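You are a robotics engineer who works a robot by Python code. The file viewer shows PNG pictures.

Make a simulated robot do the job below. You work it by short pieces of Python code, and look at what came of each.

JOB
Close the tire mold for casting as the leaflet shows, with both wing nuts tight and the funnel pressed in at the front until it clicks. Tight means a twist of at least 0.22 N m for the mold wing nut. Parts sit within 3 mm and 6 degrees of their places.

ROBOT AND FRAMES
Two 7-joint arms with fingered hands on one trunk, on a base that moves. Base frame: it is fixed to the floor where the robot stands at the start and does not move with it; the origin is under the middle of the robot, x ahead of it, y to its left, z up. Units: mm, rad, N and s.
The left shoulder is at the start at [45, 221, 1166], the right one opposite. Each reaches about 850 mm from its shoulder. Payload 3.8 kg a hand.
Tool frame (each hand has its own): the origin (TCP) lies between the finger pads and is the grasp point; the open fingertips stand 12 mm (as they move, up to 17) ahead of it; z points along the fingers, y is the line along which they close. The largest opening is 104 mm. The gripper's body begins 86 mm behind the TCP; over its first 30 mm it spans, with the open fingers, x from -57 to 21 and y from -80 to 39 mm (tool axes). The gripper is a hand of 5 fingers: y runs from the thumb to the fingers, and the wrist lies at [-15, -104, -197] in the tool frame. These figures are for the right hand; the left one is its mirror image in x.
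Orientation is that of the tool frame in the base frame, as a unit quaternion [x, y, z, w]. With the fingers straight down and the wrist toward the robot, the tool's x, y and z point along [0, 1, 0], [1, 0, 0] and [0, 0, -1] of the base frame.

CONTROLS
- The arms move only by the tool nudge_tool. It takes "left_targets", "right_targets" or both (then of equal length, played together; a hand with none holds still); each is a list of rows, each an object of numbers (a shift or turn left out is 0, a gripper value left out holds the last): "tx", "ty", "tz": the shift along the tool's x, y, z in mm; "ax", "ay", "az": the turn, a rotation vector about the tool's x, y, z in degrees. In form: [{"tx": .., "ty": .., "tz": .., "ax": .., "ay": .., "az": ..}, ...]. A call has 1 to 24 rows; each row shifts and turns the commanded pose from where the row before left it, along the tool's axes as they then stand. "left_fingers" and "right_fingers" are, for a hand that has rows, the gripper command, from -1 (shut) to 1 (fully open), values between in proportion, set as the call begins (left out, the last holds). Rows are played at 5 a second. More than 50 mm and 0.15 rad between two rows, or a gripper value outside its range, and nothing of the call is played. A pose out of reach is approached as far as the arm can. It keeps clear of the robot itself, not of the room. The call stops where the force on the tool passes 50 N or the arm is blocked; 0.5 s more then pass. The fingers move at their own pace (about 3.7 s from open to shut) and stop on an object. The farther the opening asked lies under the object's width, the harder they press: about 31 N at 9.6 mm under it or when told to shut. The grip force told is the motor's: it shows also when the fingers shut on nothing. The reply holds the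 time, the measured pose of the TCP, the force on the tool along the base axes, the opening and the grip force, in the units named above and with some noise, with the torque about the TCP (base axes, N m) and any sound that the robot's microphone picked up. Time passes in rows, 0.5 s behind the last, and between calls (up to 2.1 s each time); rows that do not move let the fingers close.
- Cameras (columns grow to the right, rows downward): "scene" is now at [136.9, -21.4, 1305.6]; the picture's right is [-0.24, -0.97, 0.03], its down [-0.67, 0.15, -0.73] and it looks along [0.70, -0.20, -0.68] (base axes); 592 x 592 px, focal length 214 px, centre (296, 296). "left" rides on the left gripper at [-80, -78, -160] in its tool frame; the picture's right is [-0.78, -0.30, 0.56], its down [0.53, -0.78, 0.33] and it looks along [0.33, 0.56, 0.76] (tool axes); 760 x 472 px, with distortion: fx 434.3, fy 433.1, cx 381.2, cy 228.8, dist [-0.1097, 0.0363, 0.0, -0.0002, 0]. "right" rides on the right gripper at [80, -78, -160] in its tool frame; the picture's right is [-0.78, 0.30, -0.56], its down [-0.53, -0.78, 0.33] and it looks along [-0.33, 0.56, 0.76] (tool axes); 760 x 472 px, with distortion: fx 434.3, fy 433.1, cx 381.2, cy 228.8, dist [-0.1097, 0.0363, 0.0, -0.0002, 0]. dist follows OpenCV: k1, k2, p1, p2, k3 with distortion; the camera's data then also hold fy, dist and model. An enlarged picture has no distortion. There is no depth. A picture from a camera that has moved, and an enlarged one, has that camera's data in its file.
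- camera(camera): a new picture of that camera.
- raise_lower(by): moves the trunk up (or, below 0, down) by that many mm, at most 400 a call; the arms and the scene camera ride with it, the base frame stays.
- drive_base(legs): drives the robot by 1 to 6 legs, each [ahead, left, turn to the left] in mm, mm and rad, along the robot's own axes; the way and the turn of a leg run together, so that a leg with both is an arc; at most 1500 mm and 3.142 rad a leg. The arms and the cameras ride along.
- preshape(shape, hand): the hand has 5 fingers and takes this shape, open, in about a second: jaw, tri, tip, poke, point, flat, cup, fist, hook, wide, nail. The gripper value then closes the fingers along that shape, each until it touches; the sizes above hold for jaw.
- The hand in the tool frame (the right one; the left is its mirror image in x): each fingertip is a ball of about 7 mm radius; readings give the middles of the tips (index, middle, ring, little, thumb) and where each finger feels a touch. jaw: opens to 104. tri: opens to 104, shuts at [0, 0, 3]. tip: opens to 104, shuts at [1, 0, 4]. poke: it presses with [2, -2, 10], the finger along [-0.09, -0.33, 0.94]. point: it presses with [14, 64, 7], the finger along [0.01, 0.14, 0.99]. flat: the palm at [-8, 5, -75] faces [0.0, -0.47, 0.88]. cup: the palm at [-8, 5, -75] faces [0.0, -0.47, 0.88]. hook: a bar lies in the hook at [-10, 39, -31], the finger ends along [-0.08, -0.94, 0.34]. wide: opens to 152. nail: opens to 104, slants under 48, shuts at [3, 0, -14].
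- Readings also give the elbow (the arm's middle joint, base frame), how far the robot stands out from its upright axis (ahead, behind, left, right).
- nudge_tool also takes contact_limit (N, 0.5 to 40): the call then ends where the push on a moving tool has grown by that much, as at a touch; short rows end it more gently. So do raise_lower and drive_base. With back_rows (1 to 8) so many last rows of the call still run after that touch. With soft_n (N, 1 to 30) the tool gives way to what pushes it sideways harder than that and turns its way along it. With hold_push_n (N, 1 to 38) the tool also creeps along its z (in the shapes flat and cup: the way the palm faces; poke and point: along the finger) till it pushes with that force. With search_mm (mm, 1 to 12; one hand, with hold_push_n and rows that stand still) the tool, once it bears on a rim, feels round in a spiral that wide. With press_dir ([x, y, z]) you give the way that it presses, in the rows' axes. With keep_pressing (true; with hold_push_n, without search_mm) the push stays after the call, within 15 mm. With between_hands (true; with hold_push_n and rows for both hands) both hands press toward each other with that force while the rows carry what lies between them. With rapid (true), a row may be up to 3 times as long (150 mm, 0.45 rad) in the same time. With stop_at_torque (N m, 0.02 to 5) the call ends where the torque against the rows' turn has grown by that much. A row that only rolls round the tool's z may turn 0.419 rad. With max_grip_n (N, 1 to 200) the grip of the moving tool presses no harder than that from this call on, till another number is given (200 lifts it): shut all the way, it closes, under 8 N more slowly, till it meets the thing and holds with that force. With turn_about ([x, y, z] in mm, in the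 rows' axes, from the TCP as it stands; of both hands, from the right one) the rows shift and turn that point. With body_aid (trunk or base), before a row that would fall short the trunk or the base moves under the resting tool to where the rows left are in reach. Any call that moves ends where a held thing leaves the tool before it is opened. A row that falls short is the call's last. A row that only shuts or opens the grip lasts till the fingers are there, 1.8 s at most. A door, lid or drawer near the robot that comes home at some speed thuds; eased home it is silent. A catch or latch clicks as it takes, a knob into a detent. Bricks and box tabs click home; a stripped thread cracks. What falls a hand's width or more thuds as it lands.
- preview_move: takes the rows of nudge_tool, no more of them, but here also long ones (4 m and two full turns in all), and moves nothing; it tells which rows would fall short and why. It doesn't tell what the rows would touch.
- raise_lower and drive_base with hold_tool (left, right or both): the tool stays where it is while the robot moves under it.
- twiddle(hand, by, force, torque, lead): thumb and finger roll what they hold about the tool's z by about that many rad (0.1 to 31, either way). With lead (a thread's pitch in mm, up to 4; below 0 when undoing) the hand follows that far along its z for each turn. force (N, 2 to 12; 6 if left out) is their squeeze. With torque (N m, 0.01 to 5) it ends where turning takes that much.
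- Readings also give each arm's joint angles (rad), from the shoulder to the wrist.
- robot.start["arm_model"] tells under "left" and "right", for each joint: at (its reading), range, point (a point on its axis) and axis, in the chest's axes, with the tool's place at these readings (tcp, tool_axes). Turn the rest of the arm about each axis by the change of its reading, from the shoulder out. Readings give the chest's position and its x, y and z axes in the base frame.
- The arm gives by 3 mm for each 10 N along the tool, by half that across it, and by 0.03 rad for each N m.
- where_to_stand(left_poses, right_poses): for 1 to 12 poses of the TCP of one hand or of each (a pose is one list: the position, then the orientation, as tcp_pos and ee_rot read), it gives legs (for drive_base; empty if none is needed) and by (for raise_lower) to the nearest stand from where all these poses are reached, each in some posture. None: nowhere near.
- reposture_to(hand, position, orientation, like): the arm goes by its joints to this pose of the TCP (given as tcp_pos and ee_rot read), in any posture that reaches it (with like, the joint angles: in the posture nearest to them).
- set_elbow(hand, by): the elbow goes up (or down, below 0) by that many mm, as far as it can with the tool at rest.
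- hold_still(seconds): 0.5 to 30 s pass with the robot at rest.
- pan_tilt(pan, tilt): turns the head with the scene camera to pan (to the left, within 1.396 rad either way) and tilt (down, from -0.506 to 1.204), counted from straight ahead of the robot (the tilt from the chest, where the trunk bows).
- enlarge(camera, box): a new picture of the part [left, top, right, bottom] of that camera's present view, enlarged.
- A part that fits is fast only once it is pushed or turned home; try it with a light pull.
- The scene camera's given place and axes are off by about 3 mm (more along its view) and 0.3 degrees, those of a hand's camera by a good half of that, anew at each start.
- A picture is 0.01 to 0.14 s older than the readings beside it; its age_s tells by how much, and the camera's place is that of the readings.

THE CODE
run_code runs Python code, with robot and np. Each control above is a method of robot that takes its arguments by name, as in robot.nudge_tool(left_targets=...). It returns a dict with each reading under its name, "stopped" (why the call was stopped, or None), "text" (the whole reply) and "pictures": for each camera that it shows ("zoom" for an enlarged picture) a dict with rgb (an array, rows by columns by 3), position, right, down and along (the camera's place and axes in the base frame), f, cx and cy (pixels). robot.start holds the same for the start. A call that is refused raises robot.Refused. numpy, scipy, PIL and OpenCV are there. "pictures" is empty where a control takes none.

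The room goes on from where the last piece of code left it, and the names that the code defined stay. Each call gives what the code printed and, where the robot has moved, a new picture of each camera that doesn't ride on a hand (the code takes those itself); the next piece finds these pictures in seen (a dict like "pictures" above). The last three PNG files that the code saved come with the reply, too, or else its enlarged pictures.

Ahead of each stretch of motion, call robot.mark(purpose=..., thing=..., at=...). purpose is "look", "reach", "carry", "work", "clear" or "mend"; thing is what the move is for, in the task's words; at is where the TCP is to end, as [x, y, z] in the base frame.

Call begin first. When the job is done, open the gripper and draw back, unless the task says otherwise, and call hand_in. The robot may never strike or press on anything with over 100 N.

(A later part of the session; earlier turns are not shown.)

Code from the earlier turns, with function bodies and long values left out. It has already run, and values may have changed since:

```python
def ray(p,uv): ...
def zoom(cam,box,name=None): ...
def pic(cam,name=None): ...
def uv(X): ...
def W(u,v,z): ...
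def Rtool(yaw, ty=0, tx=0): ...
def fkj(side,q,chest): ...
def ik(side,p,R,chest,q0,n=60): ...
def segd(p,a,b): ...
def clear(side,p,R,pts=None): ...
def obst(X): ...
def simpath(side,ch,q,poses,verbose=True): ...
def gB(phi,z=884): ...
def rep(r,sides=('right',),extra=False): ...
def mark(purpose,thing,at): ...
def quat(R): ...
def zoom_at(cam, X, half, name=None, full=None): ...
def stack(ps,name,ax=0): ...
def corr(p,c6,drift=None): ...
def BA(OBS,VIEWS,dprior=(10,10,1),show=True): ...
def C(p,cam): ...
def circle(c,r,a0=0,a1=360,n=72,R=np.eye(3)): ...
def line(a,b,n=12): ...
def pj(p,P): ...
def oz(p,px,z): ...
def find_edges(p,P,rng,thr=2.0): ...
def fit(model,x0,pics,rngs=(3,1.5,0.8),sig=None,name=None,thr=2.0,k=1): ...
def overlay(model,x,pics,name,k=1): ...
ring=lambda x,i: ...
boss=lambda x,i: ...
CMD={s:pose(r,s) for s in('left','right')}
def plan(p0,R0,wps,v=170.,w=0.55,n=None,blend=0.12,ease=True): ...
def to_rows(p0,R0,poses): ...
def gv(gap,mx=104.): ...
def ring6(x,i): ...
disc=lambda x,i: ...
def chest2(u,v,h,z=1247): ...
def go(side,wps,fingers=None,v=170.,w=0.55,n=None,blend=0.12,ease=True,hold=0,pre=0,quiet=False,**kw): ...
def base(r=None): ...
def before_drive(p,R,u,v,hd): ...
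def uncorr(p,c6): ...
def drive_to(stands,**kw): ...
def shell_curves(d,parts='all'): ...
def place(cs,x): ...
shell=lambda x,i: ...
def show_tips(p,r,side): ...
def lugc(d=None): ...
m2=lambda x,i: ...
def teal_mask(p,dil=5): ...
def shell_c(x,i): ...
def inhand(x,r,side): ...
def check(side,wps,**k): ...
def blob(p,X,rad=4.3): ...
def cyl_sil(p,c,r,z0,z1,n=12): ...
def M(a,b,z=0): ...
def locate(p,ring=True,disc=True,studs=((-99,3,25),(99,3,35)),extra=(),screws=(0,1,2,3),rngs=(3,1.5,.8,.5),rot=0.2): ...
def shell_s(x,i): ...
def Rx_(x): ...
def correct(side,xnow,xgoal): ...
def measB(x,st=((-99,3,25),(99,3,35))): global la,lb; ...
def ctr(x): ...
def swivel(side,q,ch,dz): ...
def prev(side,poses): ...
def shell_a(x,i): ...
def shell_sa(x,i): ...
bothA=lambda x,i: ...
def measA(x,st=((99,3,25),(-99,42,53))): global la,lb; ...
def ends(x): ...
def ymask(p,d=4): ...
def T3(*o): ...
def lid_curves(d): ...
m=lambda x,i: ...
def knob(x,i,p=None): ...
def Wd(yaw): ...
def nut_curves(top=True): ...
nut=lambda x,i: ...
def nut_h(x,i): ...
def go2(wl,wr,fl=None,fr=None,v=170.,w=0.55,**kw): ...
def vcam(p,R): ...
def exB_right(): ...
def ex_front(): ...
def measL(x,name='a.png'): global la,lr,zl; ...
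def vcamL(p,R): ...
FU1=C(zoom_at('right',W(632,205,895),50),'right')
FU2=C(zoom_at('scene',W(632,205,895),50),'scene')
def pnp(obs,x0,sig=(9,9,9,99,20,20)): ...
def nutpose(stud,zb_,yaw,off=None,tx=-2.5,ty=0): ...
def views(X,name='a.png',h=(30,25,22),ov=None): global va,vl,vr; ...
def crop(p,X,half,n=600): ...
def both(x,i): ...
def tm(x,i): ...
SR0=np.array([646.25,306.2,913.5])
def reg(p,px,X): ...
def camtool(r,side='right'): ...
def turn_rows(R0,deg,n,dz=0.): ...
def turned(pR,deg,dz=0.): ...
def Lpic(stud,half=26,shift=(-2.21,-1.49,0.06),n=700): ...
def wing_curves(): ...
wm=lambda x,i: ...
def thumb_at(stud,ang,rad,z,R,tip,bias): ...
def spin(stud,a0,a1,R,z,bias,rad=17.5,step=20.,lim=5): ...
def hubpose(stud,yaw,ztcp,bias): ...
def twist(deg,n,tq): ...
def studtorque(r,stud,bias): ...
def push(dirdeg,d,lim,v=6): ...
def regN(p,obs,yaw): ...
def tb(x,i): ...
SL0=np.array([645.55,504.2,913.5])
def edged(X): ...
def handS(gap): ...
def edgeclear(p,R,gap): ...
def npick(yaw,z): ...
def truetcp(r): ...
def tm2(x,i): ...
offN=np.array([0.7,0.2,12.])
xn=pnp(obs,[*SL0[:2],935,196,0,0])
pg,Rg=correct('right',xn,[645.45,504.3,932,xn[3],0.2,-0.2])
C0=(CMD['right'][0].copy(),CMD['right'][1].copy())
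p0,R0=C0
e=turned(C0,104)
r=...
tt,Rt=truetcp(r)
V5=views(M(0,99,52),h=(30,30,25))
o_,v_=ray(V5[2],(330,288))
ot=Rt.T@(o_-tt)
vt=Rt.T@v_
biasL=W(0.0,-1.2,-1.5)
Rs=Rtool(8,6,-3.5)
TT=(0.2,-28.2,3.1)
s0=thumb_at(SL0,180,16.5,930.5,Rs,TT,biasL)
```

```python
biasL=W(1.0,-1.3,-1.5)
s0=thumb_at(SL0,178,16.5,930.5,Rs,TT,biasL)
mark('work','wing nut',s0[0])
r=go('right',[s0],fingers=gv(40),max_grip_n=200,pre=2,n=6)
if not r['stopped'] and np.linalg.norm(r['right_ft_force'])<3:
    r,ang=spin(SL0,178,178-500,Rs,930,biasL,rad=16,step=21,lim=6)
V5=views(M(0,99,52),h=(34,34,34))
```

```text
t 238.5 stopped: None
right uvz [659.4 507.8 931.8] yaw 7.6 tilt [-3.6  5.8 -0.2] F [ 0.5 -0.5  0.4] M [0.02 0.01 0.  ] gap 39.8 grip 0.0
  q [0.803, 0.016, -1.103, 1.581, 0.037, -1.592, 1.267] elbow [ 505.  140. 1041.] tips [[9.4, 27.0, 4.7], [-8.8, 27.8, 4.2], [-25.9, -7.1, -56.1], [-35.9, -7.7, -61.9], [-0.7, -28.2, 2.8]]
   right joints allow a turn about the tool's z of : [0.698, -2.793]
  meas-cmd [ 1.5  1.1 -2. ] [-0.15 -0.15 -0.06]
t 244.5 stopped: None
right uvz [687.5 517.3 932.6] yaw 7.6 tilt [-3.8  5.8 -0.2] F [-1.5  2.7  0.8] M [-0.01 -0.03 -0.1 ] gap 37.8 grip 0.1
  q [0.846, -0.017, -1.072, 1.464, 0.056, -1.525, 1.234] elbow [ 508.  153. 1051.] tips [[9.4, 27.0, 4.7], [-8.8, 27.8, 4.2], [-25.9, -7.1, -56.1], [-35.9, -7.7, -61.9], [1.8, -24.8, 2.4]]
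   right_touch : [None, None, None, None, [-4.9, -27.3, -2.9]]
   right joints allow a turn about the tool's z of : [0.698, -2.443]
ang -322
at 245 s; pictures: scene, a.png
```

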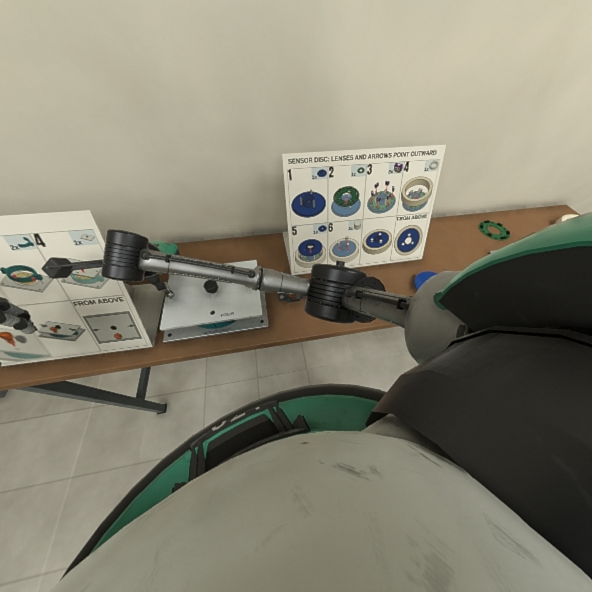

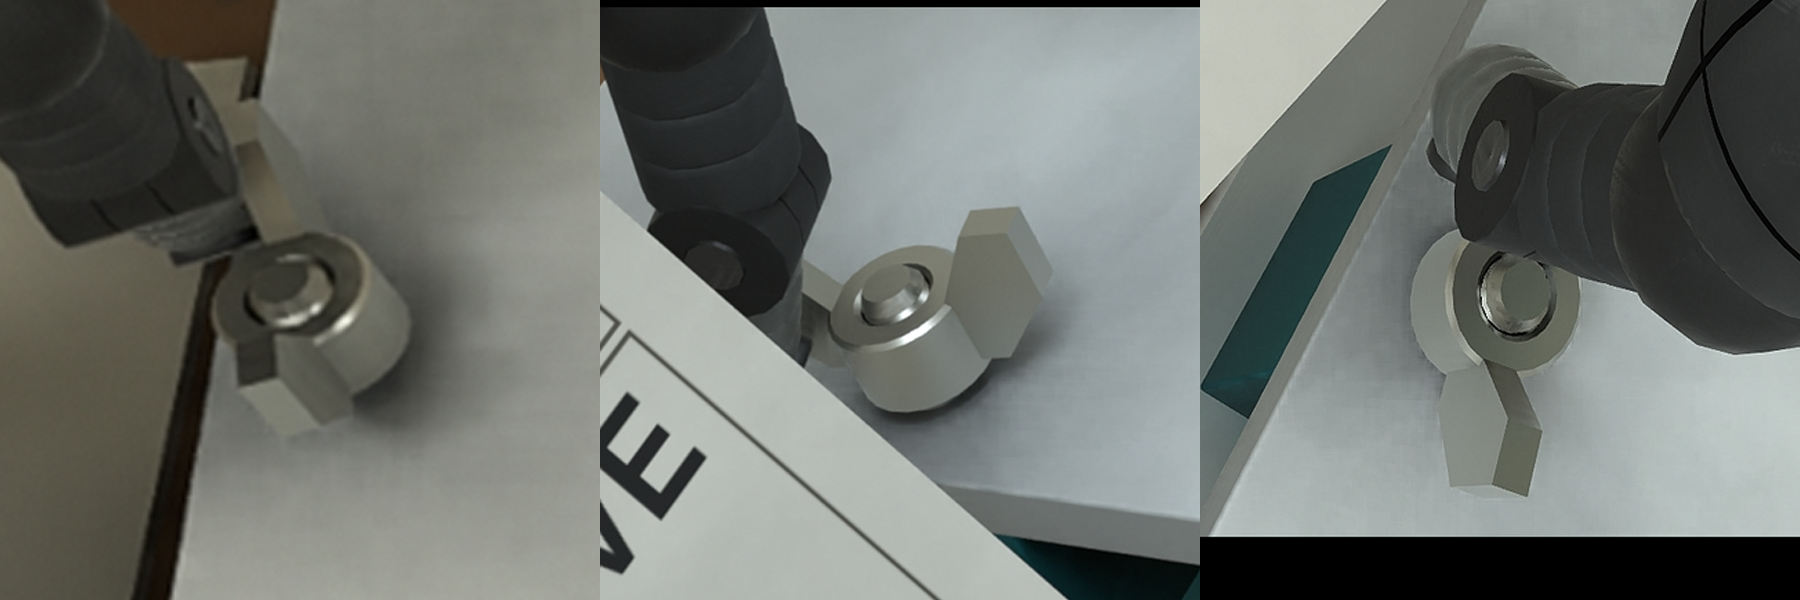

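```python
r,ang=spin(SL0,ang,ang-500,Rs,928.7,biasL,rad=15.5,step=21,lim=8)
if not r['stopped']: r,ang=spin(SL0,ang,ang-430,Rs,927.5,biasL,rad=15.5,step=20,lim=7)
V5=views(M(0,99,52),h=(34,34,34))
```

```text
t 250.9 stopped: None
right uvz [672.2 489.6 929.5] yaw 7.4 tilt [-3.6  5.7 -0.2] F [ 1.3 -2.2 -0.5] M [0.01 0.01 0.02] gap 41.0 grip 0.0
  q [0.801, 0.072, -1.087, 1.613, 0.059, -1.573, 1.25] elbow [ 509.  123. 1044.] tips [[9.4, 27.0, 4.7], [-8.8, 27.8, 4.2], [-25.9, -7.1, -56.1], [-35.9, -7.7, -61.9], [-5.5, -29.8, 1.8]]
   right_touch : [None, None, None, None, [1.4, -37.9, -7.1]]
   right joints allow a turn about the tool's z of : [0.873, -2.793]
ang -822
t 255.3 stopped: stopped in row 17 (right hand): the force on the tool changed by as much as was asked; the commanded pose now lies on the row's line, as far along as the tool got
right uvz [688.3 496.8 931.4] yaw 7.4 tilt [-3.8  5.9 -0.2] F [ 2.4 -1.   1.7] M [-0.06  0.09  0.04] gap 38.0 grip 0.2
  q [0.813, 0.042, -1.059, 1.548, 0.054, -1.541, 1.227] elbow [ 505.  134. 1045.] tips [[9.4, 27.0, 4.7], [-8.8, 27.8, 4.2], [-25.9, -7.1, -56.1], [-35.9, -7.7, -61.9], [-3.9, -27.1, 3.5]]
   right_touch : [None, None, None, None, [-3.8, -38.5, -4.6]]
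   right joints allow a turn about the tool's z of : [0.873, -2.618]
   stopped in row 17 (right hand) : the force on the tool changed by as much as was asked; the commanded pose now lies on the row's line, as far along as the tool got
ang -1114.2727272727273
at 255 s; pictures: scene, a.png
```

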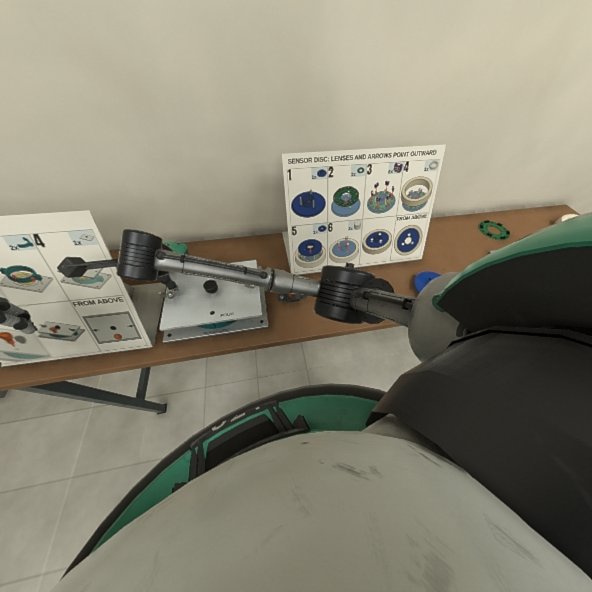

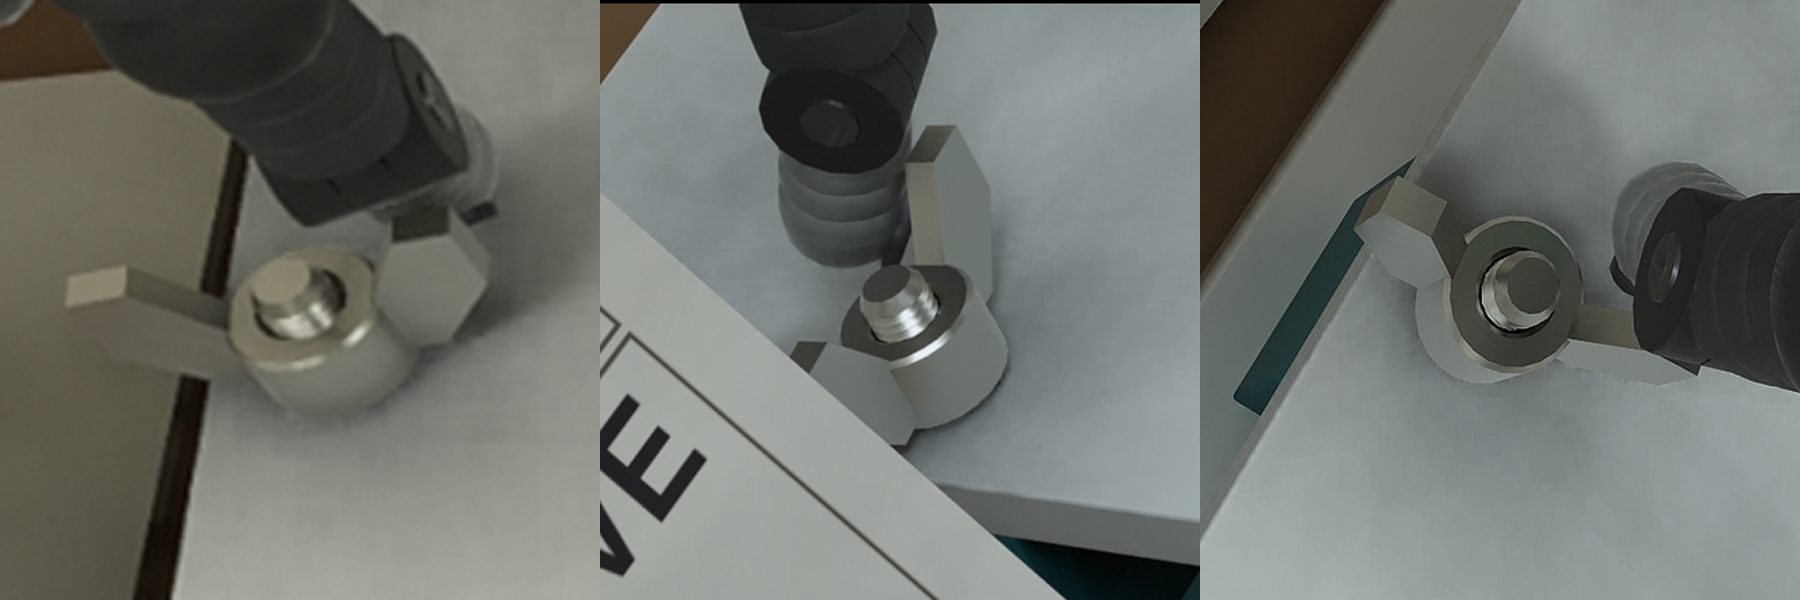

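```python
def nutz(stud,items,yaw):
    obs=[]
    for p,top,pts in items:
        q=reg(p,top,[*stud[:2],930.5]);obs+=[(q,P,px) for P,px in pts]
    return pnp(obs,[*stud[:2],914,yaw,0,0],sig=(.05,.05,9,99,.1,.1))
x=nutz(SL0,[(V5[1],(285,284),[((-20,-2,19.7),(326,126)),((-20,2,19.7),(355,125)),((-14,2,19.7),(335,163)),((-14,-2,19.7),(305,164)),((14,2,19.7),(227,342)),((14,-2,19.7),(197,342))]),
 (V5[2],(333,282),[((20,-2,19.7),(198,175)),((20,2,19.7),(185,208)),((14,-2,19.7),(246,201)),((14,2,19.7),(234,231))]),
 (V5[0],(281,281),[((20,2,19.7),(64,308)),((20,-2,19.7),(67,274)),((14,-2,19.7),(127,265)),((-14,2,19.7),(392,243)),((-20,2,19.7),(448,234))])],93)
a=C(zoom_at('scene',M(0,-99,52),30),'scene');b=C(zoom_at('left',M(0,-99,52),26),'left');c=C(zoom_at('left',M(0,99,52),26),'left')
AB=[crop(a,uv(M(0,-99,52)) if False else [*SR0[:2],925.5],26)]
a=C(zoom_at('scene',W(*M(0,-99,52)),30),'scene');b=C(zoom_at('left',W(*M(0,-99,52)),26),'left');c=C(zoom_at('left',W(*M(0,99,52)),26),'left')
AB=[crop(a,M(0,-99,52),26),crop(b,M(0,-99,52),24),crop(c,M(0,99,52),24)];stack(AB,'a.png',1)
```

```text
reg [ 0.41 -1.02  1.31]
reg [-1.77  0.91 -0.82]
reg [0.49 0.09 0.42]
pnp [645.55 504.19 916.03  95.16   0.07   0.01] [0.13 0.09 0.2  0.2  0.16 0.02 0.21 0.39 0.28 0.42 0.31 0.34 0.13 0.13 0.1 ]
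at 255 s; pictures: a.png
```

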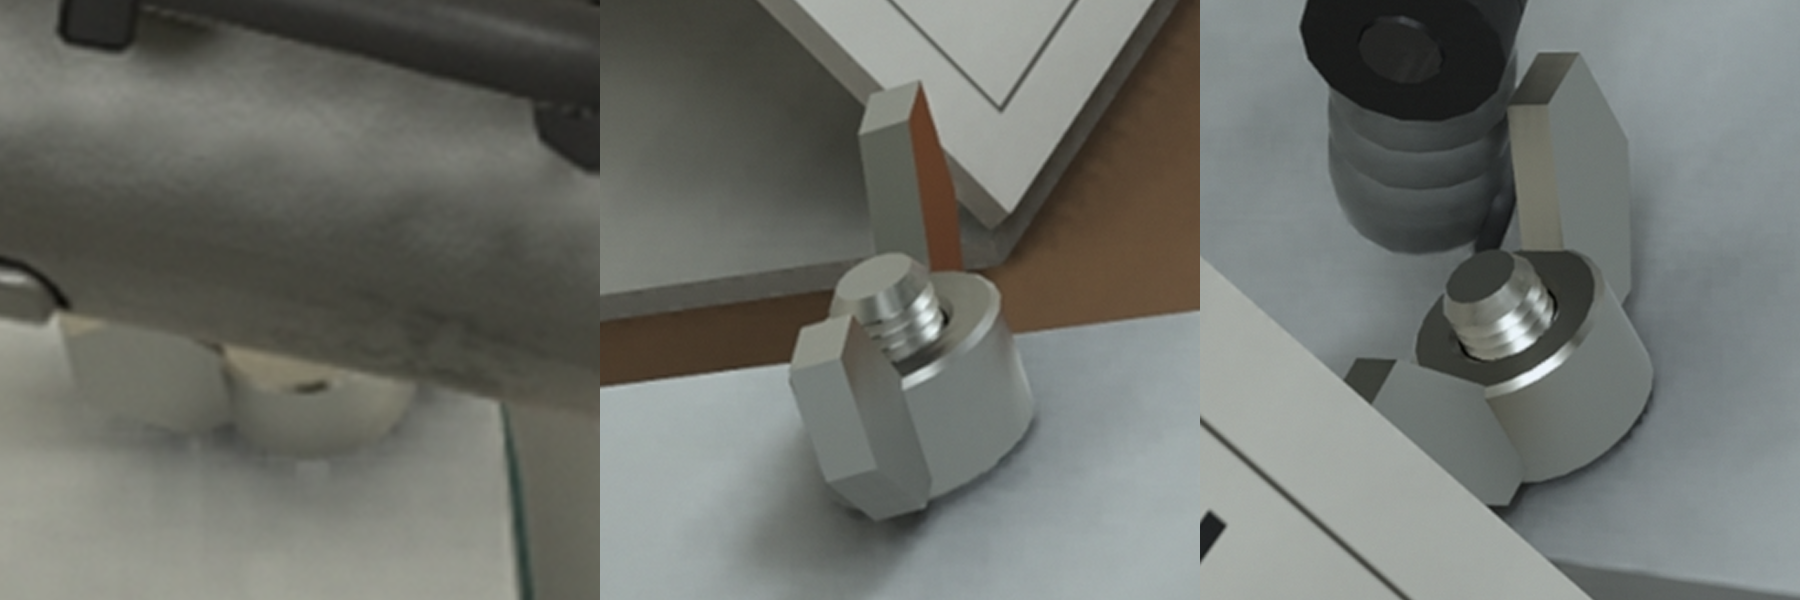

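```python
xr=nutz(SR0,[(AB[1],(276,274),[((-20,2,19.7),(320,81)),((-14,2,19.7),(308,121)),((-14,-2,19.7),(260,134)),((-20,-2,19.7),(272,94)),((20,-2,19.7),(189,373)),((20,2,19.7),(241,358)),((14,2,19.7),(253,314)),((20,2,10.6),(276,470))])],107)
xl=nutz(SL0,[(AB[2],(280,277),[((-20,2,19.7),(379,52)),((-14,2,19.7),(349,104)),((-14,-2,19.7),(307,105)),((-20,-2,19.7),(338,53)),((14,2,19.7),(197,359)),((14,-2,19.7),(155,358))])],95)
tt,Rt=truetcp(r);print(uv(tt),uv(CMD['right'][0]))
```

```text
reg [-0.45 -1.3   1.66]
pnp [646.31 306.24 915.37 105.86  -0.08   0.06] [0.21 0.23 0.16 0.14 0.18 0.13 0.19 0.74]
reg [ 0.48 -0.95  1.33]
pnp [645.55 504.2  916.06  95.33   0.03   0.  ] [0.08 0.08 0.04 0.1  0.13 0.12]
[688.77 497.24 932.24] [687.14 497.37 930.77]
at 255 s; pictures: none, as the robot has not moved
```

```python
r,ang=spin(SL0,ang,-1080-200,Rs,928.2,biasL,rad=17.3,step=12,lim=8)
V5=views(M(0,99,52),h=(34,34,34));tt,Rt=truetcp(r);print(uv(tt),uv(CMD['right'][0]))
```

```text
t 258.6 stopped: None
right uvz [659.5 508.7 931.4] yaw 7.7 tilt [-3.8  5.7 -0.2] F [ 0.8 -8.5  1. ] M [-0.04 -0.    0.27] gap 41.2 grip 0.0
  q [0.789, 0.002, -1.091, 1.571, 0.016, -1.588, 1.251] elbow [ 498.  146. 1039.] tips [[9.4, 27.0, 4.7], [-8.8, 27.8, 4.2], [-25.9, -7.1, -56.1], [-35.9, -7.7, -61.9], [-3.2, -31.6, 3.0]]
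   right_touch : [None, None, None, None, [1.4, -28.3, 2.6]]
   right joints allow a turn about the tool's z of : [0.698, -2.793]
ang -1280
[660.5  508.45 930.15] [658.08 512.01 931.47]
at 259 s; pictures: scene, a.png
```

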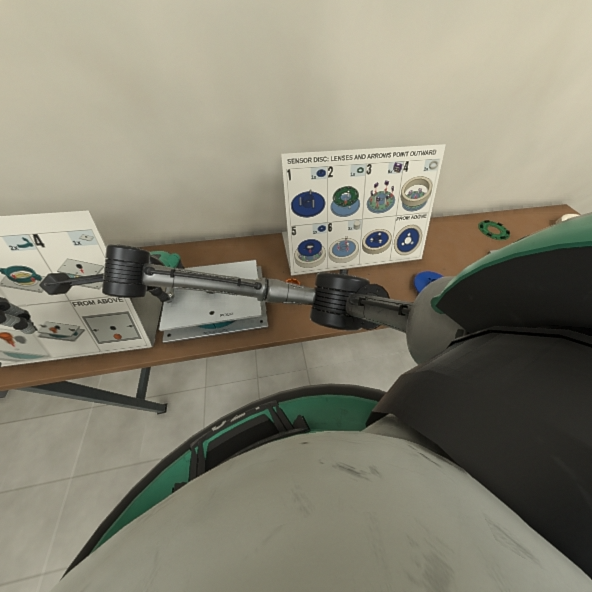

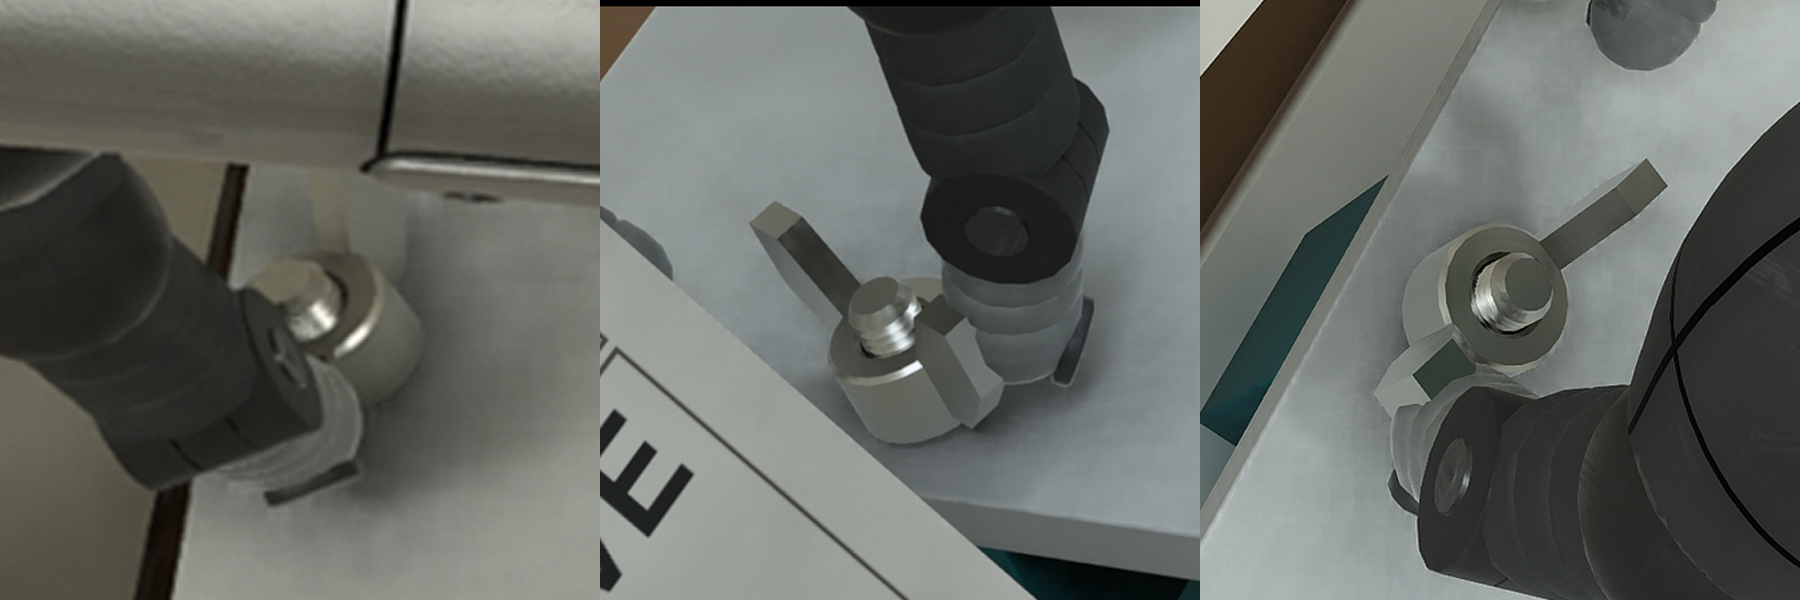

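```python
r=push(28,17,17,v=8);studtorque(r,SL0,biasL)
V5=views(M(0,99,52),h=(34,34,34))
```

```text
t 261.3 stopped: None
right uvz [667.  515.4 930.3] yaw 8.2 tilt [-3.3  5.5 -0.2] F [-13.3 -16.   -0.7] M [-0.08  0.04  0.39] gap 42.5 grip 0.1
  q [0.808, -0.021, -1.079, 1.513, 0.031, -1.56, 1.23] elbow [ 498.  152. 1042.] tips [[9.4, 27.0, 4.7], [-8.8, 27.8, 4.2], [-25.9, -7.1, -56.1], [-35.9, -7.7, -61.9], [-1.1, -34.1, 2.7]]
   right_touch : [None, None, None, None, [2.1, -30.0, 5.0]]
   right joints allow a turn about the tool's z of : [0.698, -2.443]
  meas-cmd [-6.1 -4.6 -1.2] [-0.55  0.08  0.52]
F [-13.3 -16.   -0.7] torque by moment 0.229 by touch point 0.29203082870781716 touch rel [-9.3 10.8 -1.7]
at 261 s; pictures: scene, a.png
```

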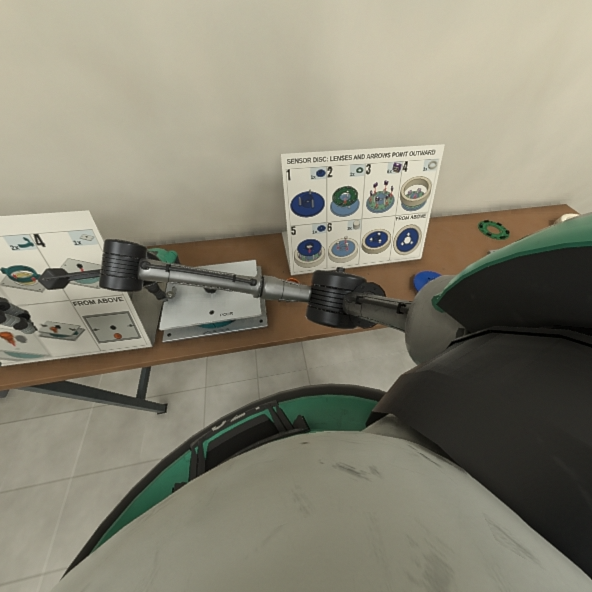

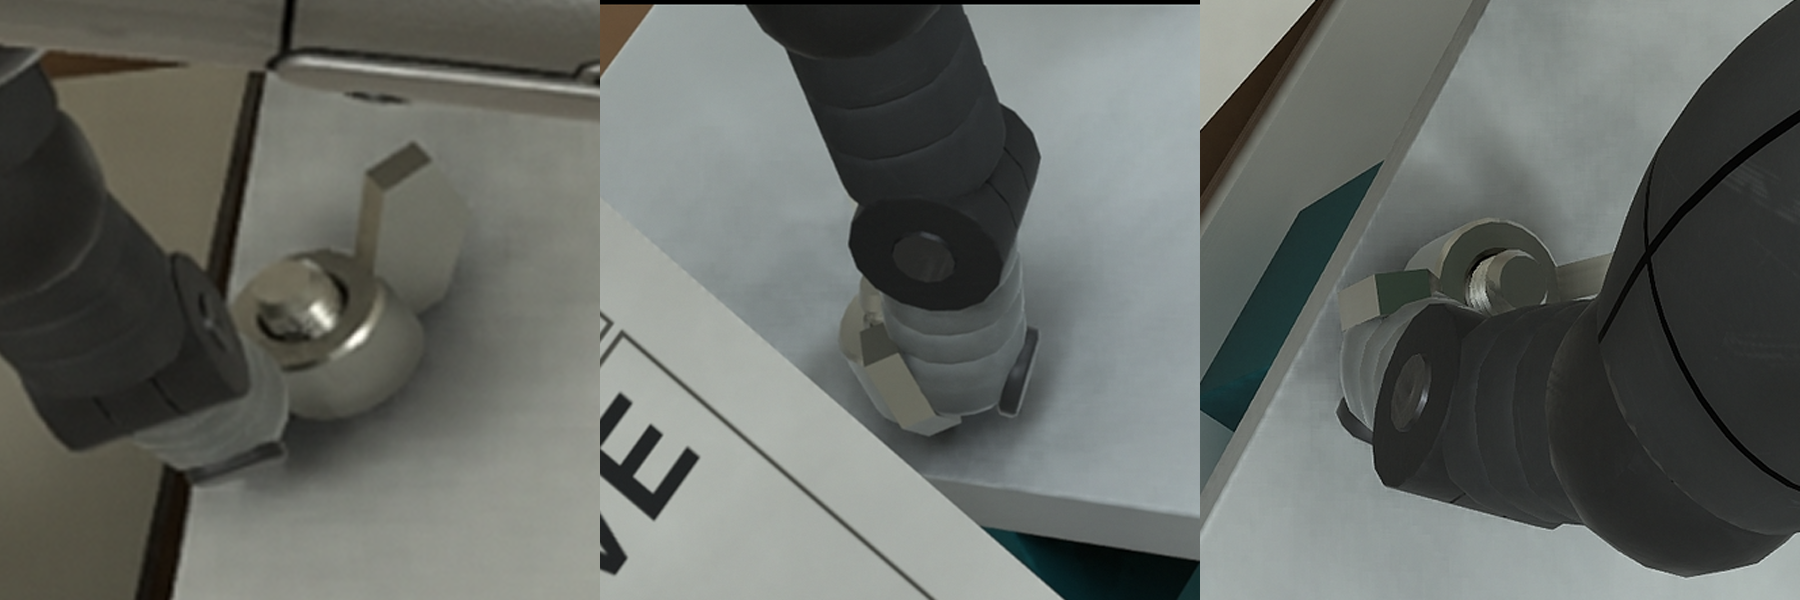

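```python
r=push(16,8,11,v=7);studtorque(r,SL0,biasL)
V5=views(M(0,99,52),h=(34,34,34))
```

```text
t 263.0 stopped: None
right uvz [671.5 516.5 929.5] yaw 8.4 tilt [-3.   5.5 -0.1] F [-20.4 -16.5   0.3] M [-0.08  0.1   0.43] gap 40.3 grip 0.1
  q [0.871, 0.0, -1.133, 1.489, 0.105, -1.543, 1.278] elbow [ 512.  150. 1056.] tips [[9.4, 27.0, 4.7], [-8.8, 27.8, 4.2], [-25.9, -7.1, -56.1], [-35.9, -7.7, -61.9], [-0.2, -35.2, 2.8]]
   right_touch : [None, None, None, None, [0.9, -30.4, 2.0]]
   right joints allow a turn about the tool's z of : [0.698, -2.443]
  meas-cmd [-9.3 -5.7 -2. ] [-0.62  0.38  0.7 ]
F [-20.4 -16.5   0.3] torque by moment 0.297 by touch point 0.29451870913542805 touch rel [-5.1 10.3  0.5]
at 263 s; pictures: scene, a.png
```

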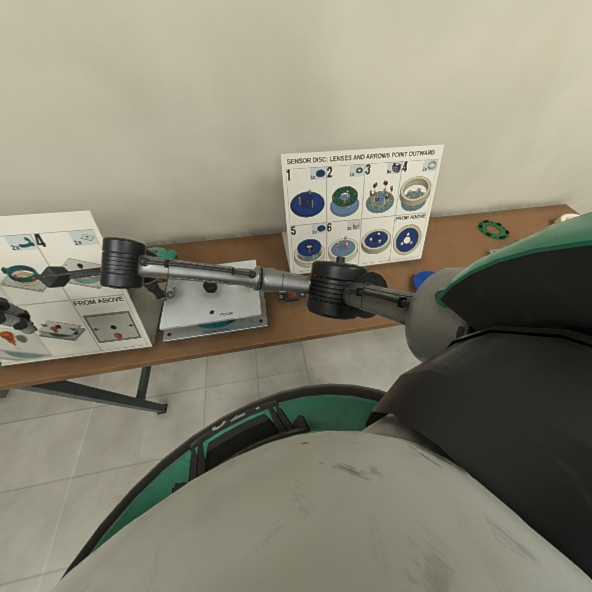

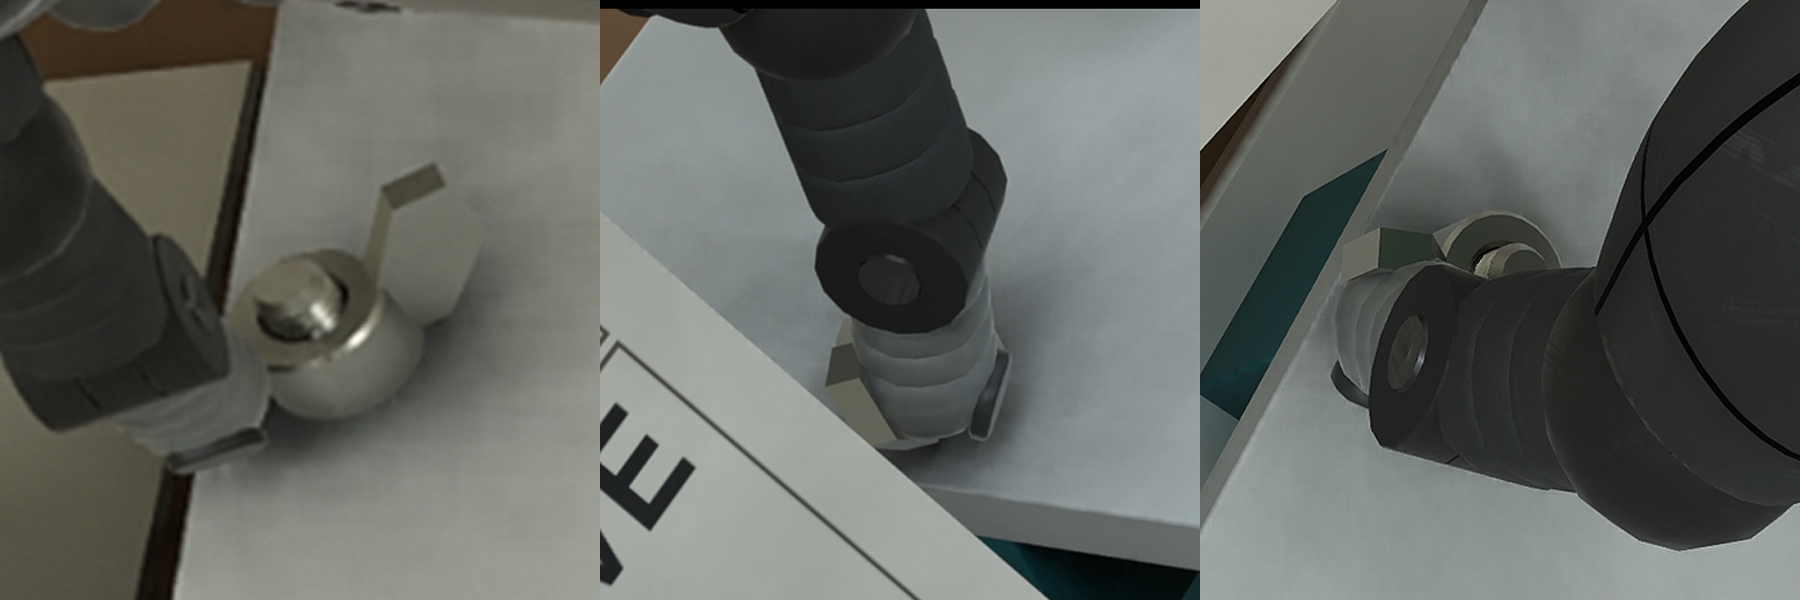

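```python
xl=nutz(SL0,[(V5[0],(279,280),[((-20,-2,19.7),(434,162)),((-20,2,19.7),(446,186)),((-14,2,19.7),(391,213)),((-14,-2,19.7),(381,187))]),(V5[2],(320,275),[((20,-2,19.7),(181,227)),((20,2,19.7),(178,268)),((14,-2,19.7),(233,233))])],113)
yw=xl[3];S_=SR0;SR0=SL0
Q=[regN(V5[0],[((-20,-2,19.7),(434,162)),((-20,2,19.7),(446,186)),((-14,2,19.7),(391,213))],yw),regN(V5[1],[((20,-2,19.7),(225,386)),((20,2,19.7),(258,378))],yw),regN(V5[2],[((20,-2,19.7),(181,227)),((20,2,19.7),(178,268))],yw)]
overlay(tb,[13.5,7.3,12.5],Q,'a.png');SR0=S_
print(FU1['rgb'].shape,FU2['rgb'].shape,uv(FU1['position']),uv(FU2['position']))
FX=np.array([632,205,893.])
FP=[crop(FU1,FX,45),crop(FU2,FX,45),crop(C(zoom_at('left',W(*FX),45),'left'),FX,45)];stack(FP,'b.png',1)
```

```text
reg [ 0.43 -0.07  0.3 ]
reg [-1.55 -1.07 -0.25]
pnp [645.52 504.09 915.81 115.14   0.22  -0.01] [0.12 0.14 0.41 0.22 0.57 0.67 0.54]
[[-0.6, -0.4, -0.6], [-0.6, -0.4, -0.6], [-0.4, -0.6, -0.5]]
[[-0.7, -0.5, -0.1], [-0.7, -0.5, -0.1]]
[[-2.2, 0.8, -1.0], [-2.0, 0.8, -0.9]]
(473, 760, 3) (592, 592, 3) [ 589.7    50.42 1145.79] [ 313.88  263.68 1361.87]
at 263 s; pictures: a.png, b.png
```

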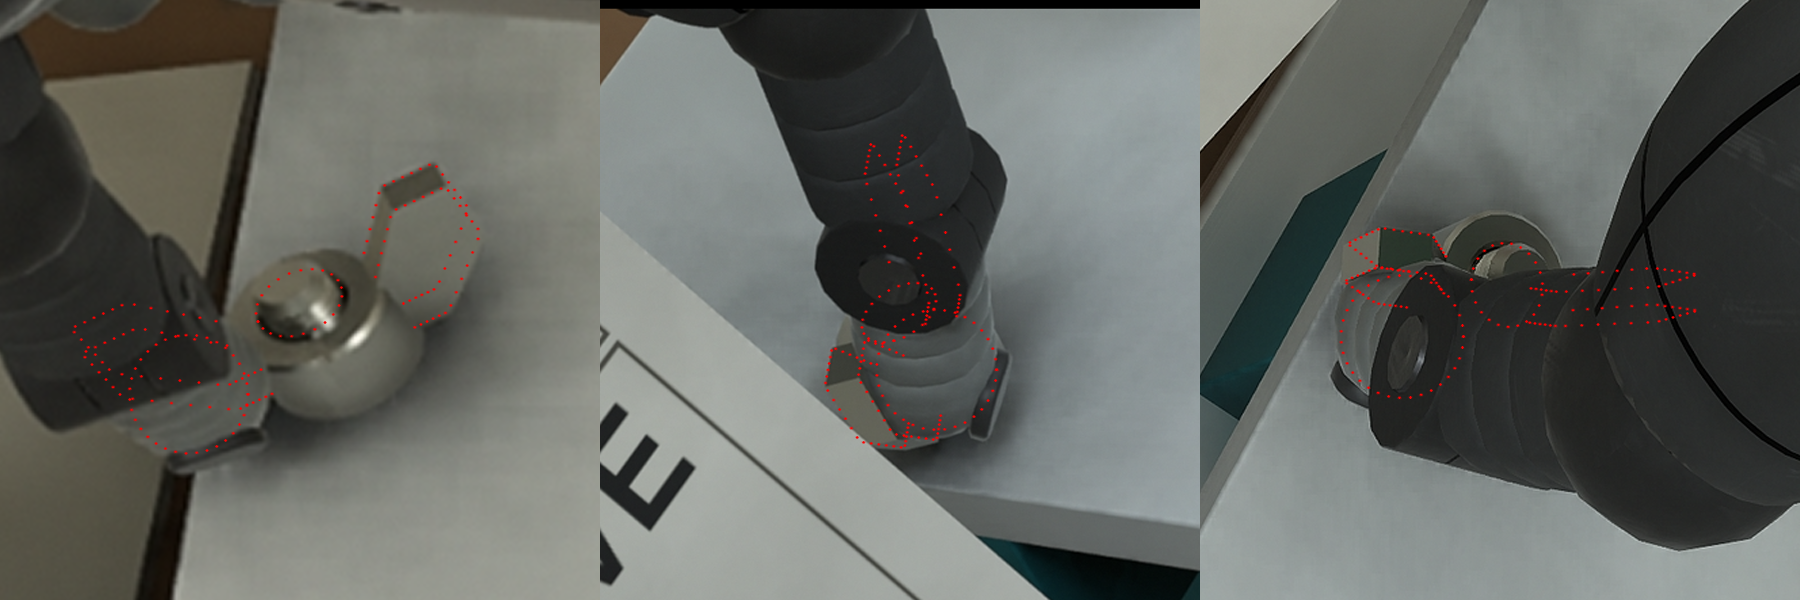

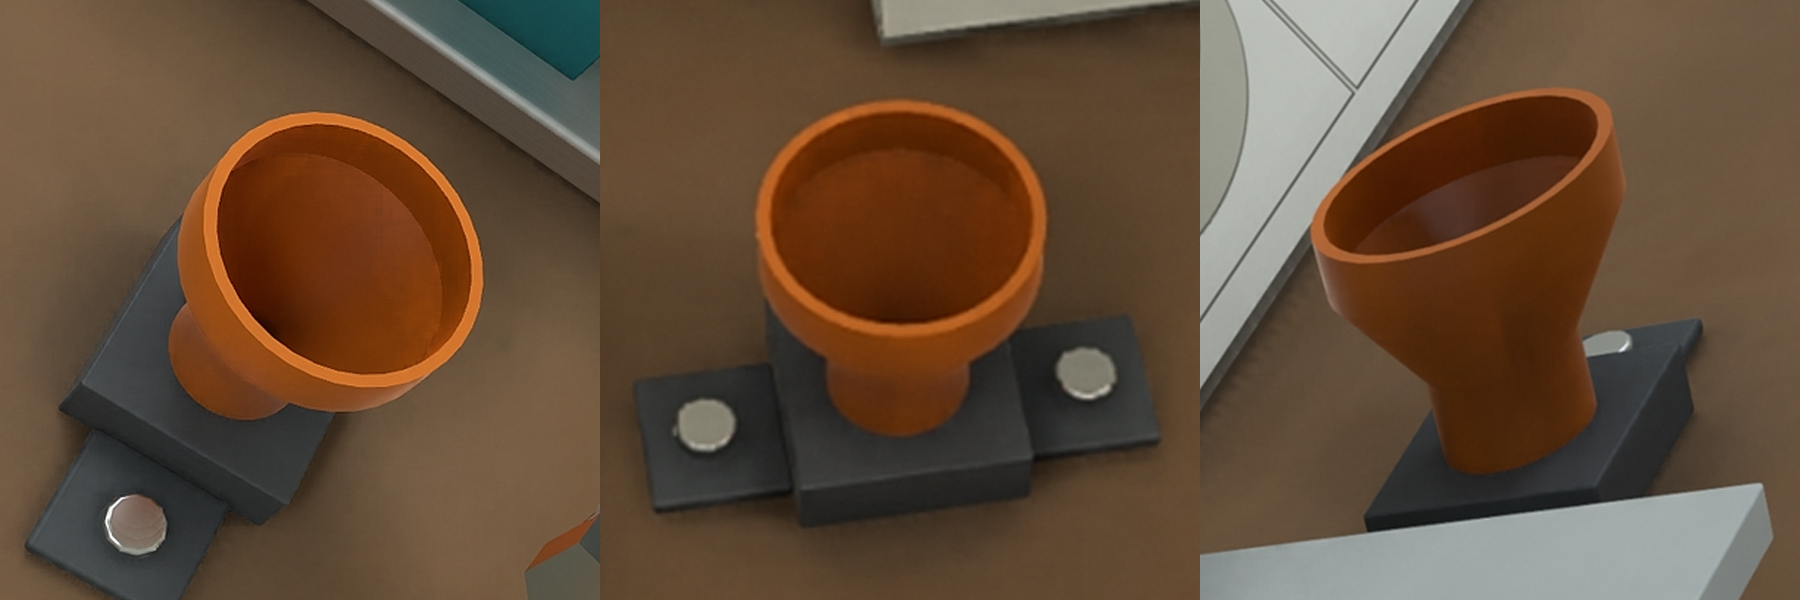

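```python
def rim(x,i): 
    c=np.array([x[0],x[1],x[2]]);return [circle(c,x[3],n=60),circle(c,x[4],n=60)]
print(T3((FP[0],(343,249)),(FP[1],(302,217)),(FP[2],(263,175))))
X0=T3((FP[0],(343,249)),(FP[1],(302,217)),(FP[2],(263,175)))[0]
FQ=[reg(p,px,X0) for p,px in zip(FP,[(343,249),(302,217),(263,175)])]
xf=fit(rim,[*X0,21,19],FQ,rngs=(1.5,0.8))
def fun(x,i,P=None):
    p=(P or FQ)[i];c=np.array(x[:3]);o=uv(p['position'])-c;a=np.degrees(np.arctan2(o[1],o[0]))
    return rim(x,i)+[circle(c-[0,0,12],x[3],a-90,a+90,30),circle(c-[0,0,30],11.5,a-90,a+90,20),circle(c-[0,0,44],11.5,a-90,a+90,20)]
overlay(fun,xf,FQ,'a.png')
print([(k,uv(globals()[k]['position']).round().tolist(),globals()[k]['rgb'].shape) for k in('ZL','Z1','Z2','Za','Zb','Zc','Zd','Ze','Zh')])
z6=zoom('scene',[0,320,70,380]);stack([z6],'b.png',1)
```

```text
(array([632.09, 204.63, 913.02]), [1.69, 0.66, 1.04])
reg [1.47 0.56 0.62]
reg [-0.52 -0.22 -0.34]
reg [-0.95 -0.33 -0.28]
fit [632.45 205.06 913.38  21.08  19.17] n 358 med 0.15
[('ZL', [377.0, 185.0, 1289.0], (473, 760, 3)), ('Z1', [112.0, 78.0, 1310.0], (592, 592, 3)), ('Z2', [112.0, 78.0, 1310.0], (592, 592, 3)), ('Za', [112.0, 78.0, 1310.0], (592, 592, 3)), ('Zb', [377.0, 185.0, 1289.0], (473, 760, 3)), ('Zc', [112.0, 78.0, 1310.0], (592, 592, 3)), ('Zd', [377.0, 185.0, 1289.0], (473, 760, 3)), ('Ze', [377.0, 185.0, 1289.0], (473, 760, 3)), ('Zh', [112.0, 78.0, 1310.0], (592, 592, 3))]
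at 263 s; pictures: a.png, b.png
```

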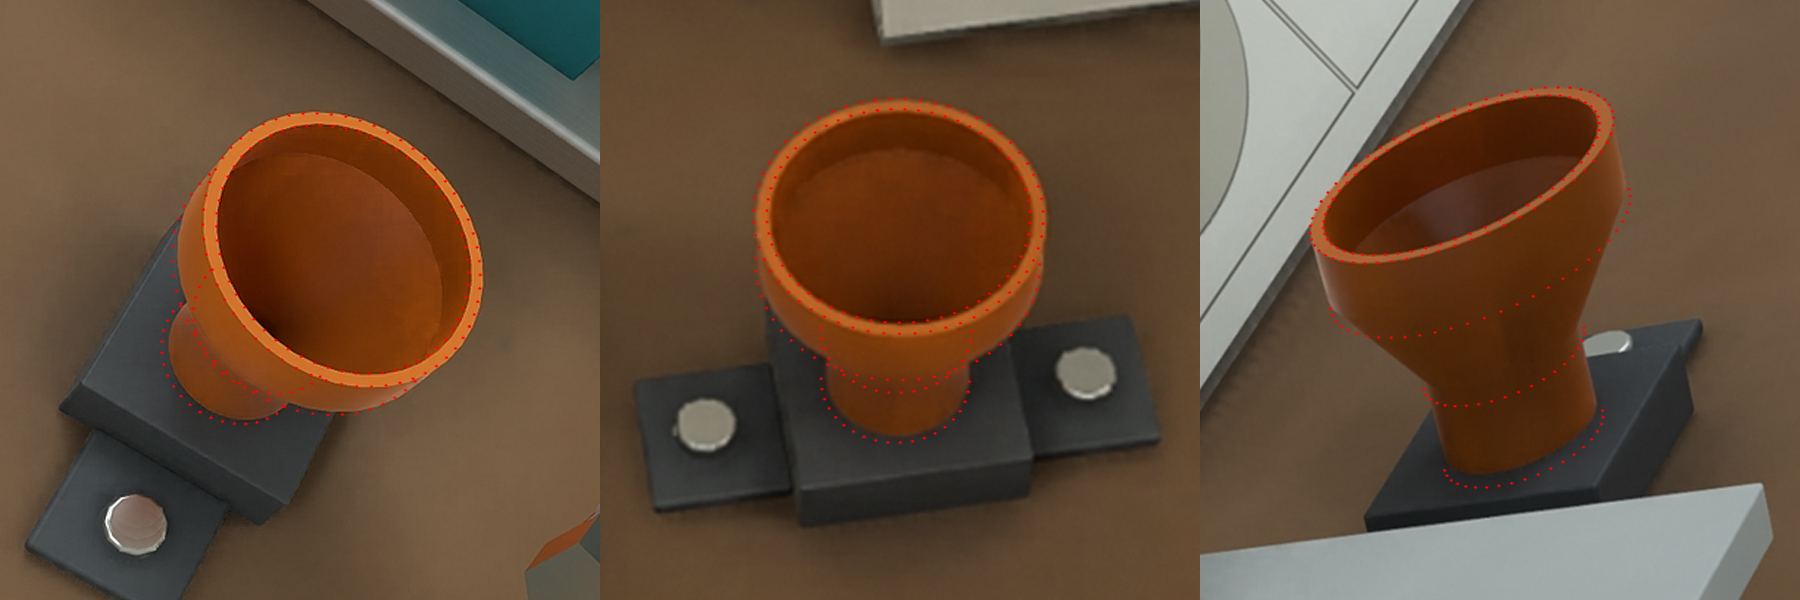

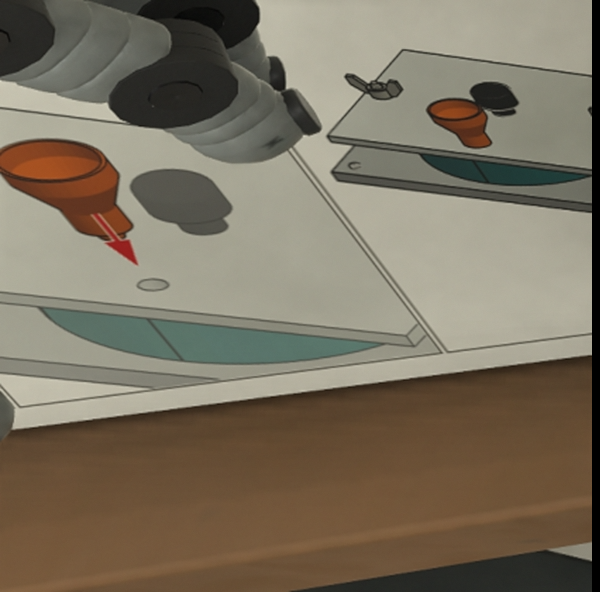

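```python
FN=np.array([632.7,205.2,913.6]);p0,R0=CMD['right']
back=(p0+W(-19,-14,1),R0,45);upw=(back[0]+W(-3,-6,45),Rtool(12,4,-3),110)
mark('clear','wing nut',upw[0])
r=go('right',[back,upw],blend=0.04)
Rf=Rtool(75,0,-1)
wps=[(W(650,440,992),Rtool(28,2,-2)),(W(636,240,975),Rtool(70,0,-1)),(W(FN[0]+1.3,FN[1]+1.2,950),Rf,120),(W(FN[0]+1.3,FN[1]+1.2,932),Rf,80)]
if not r['stopped'] and check('right',wps):
    mark('reach','funnel',W(FN[0],FN[1],911))
    r=go('right',wps,fingers=gv(58))
    tt,Rt=truetcp(r);print(uv(tt))
    V5=views(FN,h=(48,48,48))
```

```text
t 264.7 stopped: None
right uvz [657.2 502.7 979.2] yaw 11.8 tilt [-3.5  3.9 -0.1] F [ 0.4  0.1 -0.2] M [ 0.01 -0.02  0.02] gap 36.8 grip 0.0
  q [0.897, 0.037, -1.091, 1.656, 0.148, -1.676, 1.194] elbow [ 521.  144. 1062.] tips [[9.4, 27.0, 4.7], [-8.8, 27.8, 4.2], [-25.9, -7.1, -56.1], [-35.9, -7.7, -61.9], [0.2, -27.6, 2.8]]
   right joints allow a turn about the tool's z of : [0.698, -2.793]
  meas-cmd [-1.6  0.5  1.7] [ 0.02 -0.56 -0.  ]
rows 14 max step 28.3 mm 0.103 rad ik 0.000 [ 0.48  1.24 -0.72  2.19  1.35 -0.89 -0.3 ] [(('k1', 'leaf1'), 36), (('palm', 'leaf1'), 40), (('f1', 'leaf1'), 59), (('f4', 'leaf2'), 65)]
every row is in reach
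t 267.9 stopped: None
right uvz [633.7 205.6 931.2] yaw 74.9 tilt [-1.1 -0.4  0. ] F [-0.6 -0.1  0.3] M [0.01 0.01 0.04] gap 56.5 grip 0.0
  q [0.496, 1.262, -0.75, 2.201, 1.346, -0.864, -0.288] elbow [ 443. -179. 1155.] tips [[9.4, 36.3, 4.4], [-8.3, 36.2, 3.5], [-25.9, -7.1, -56.1], [-35.9, -7.7, -61.9], [-0.2, -38.0, 3.2]]
   right joints allow a turn about the tool's z of : [1.745, -3.142]
  meas-cmd [-0.3 -0.8 -0.8] [-0.05 -0.43 -0.13]
[631.58 205.4  932.79]
at 268 s; pictures: scene, a.png
```

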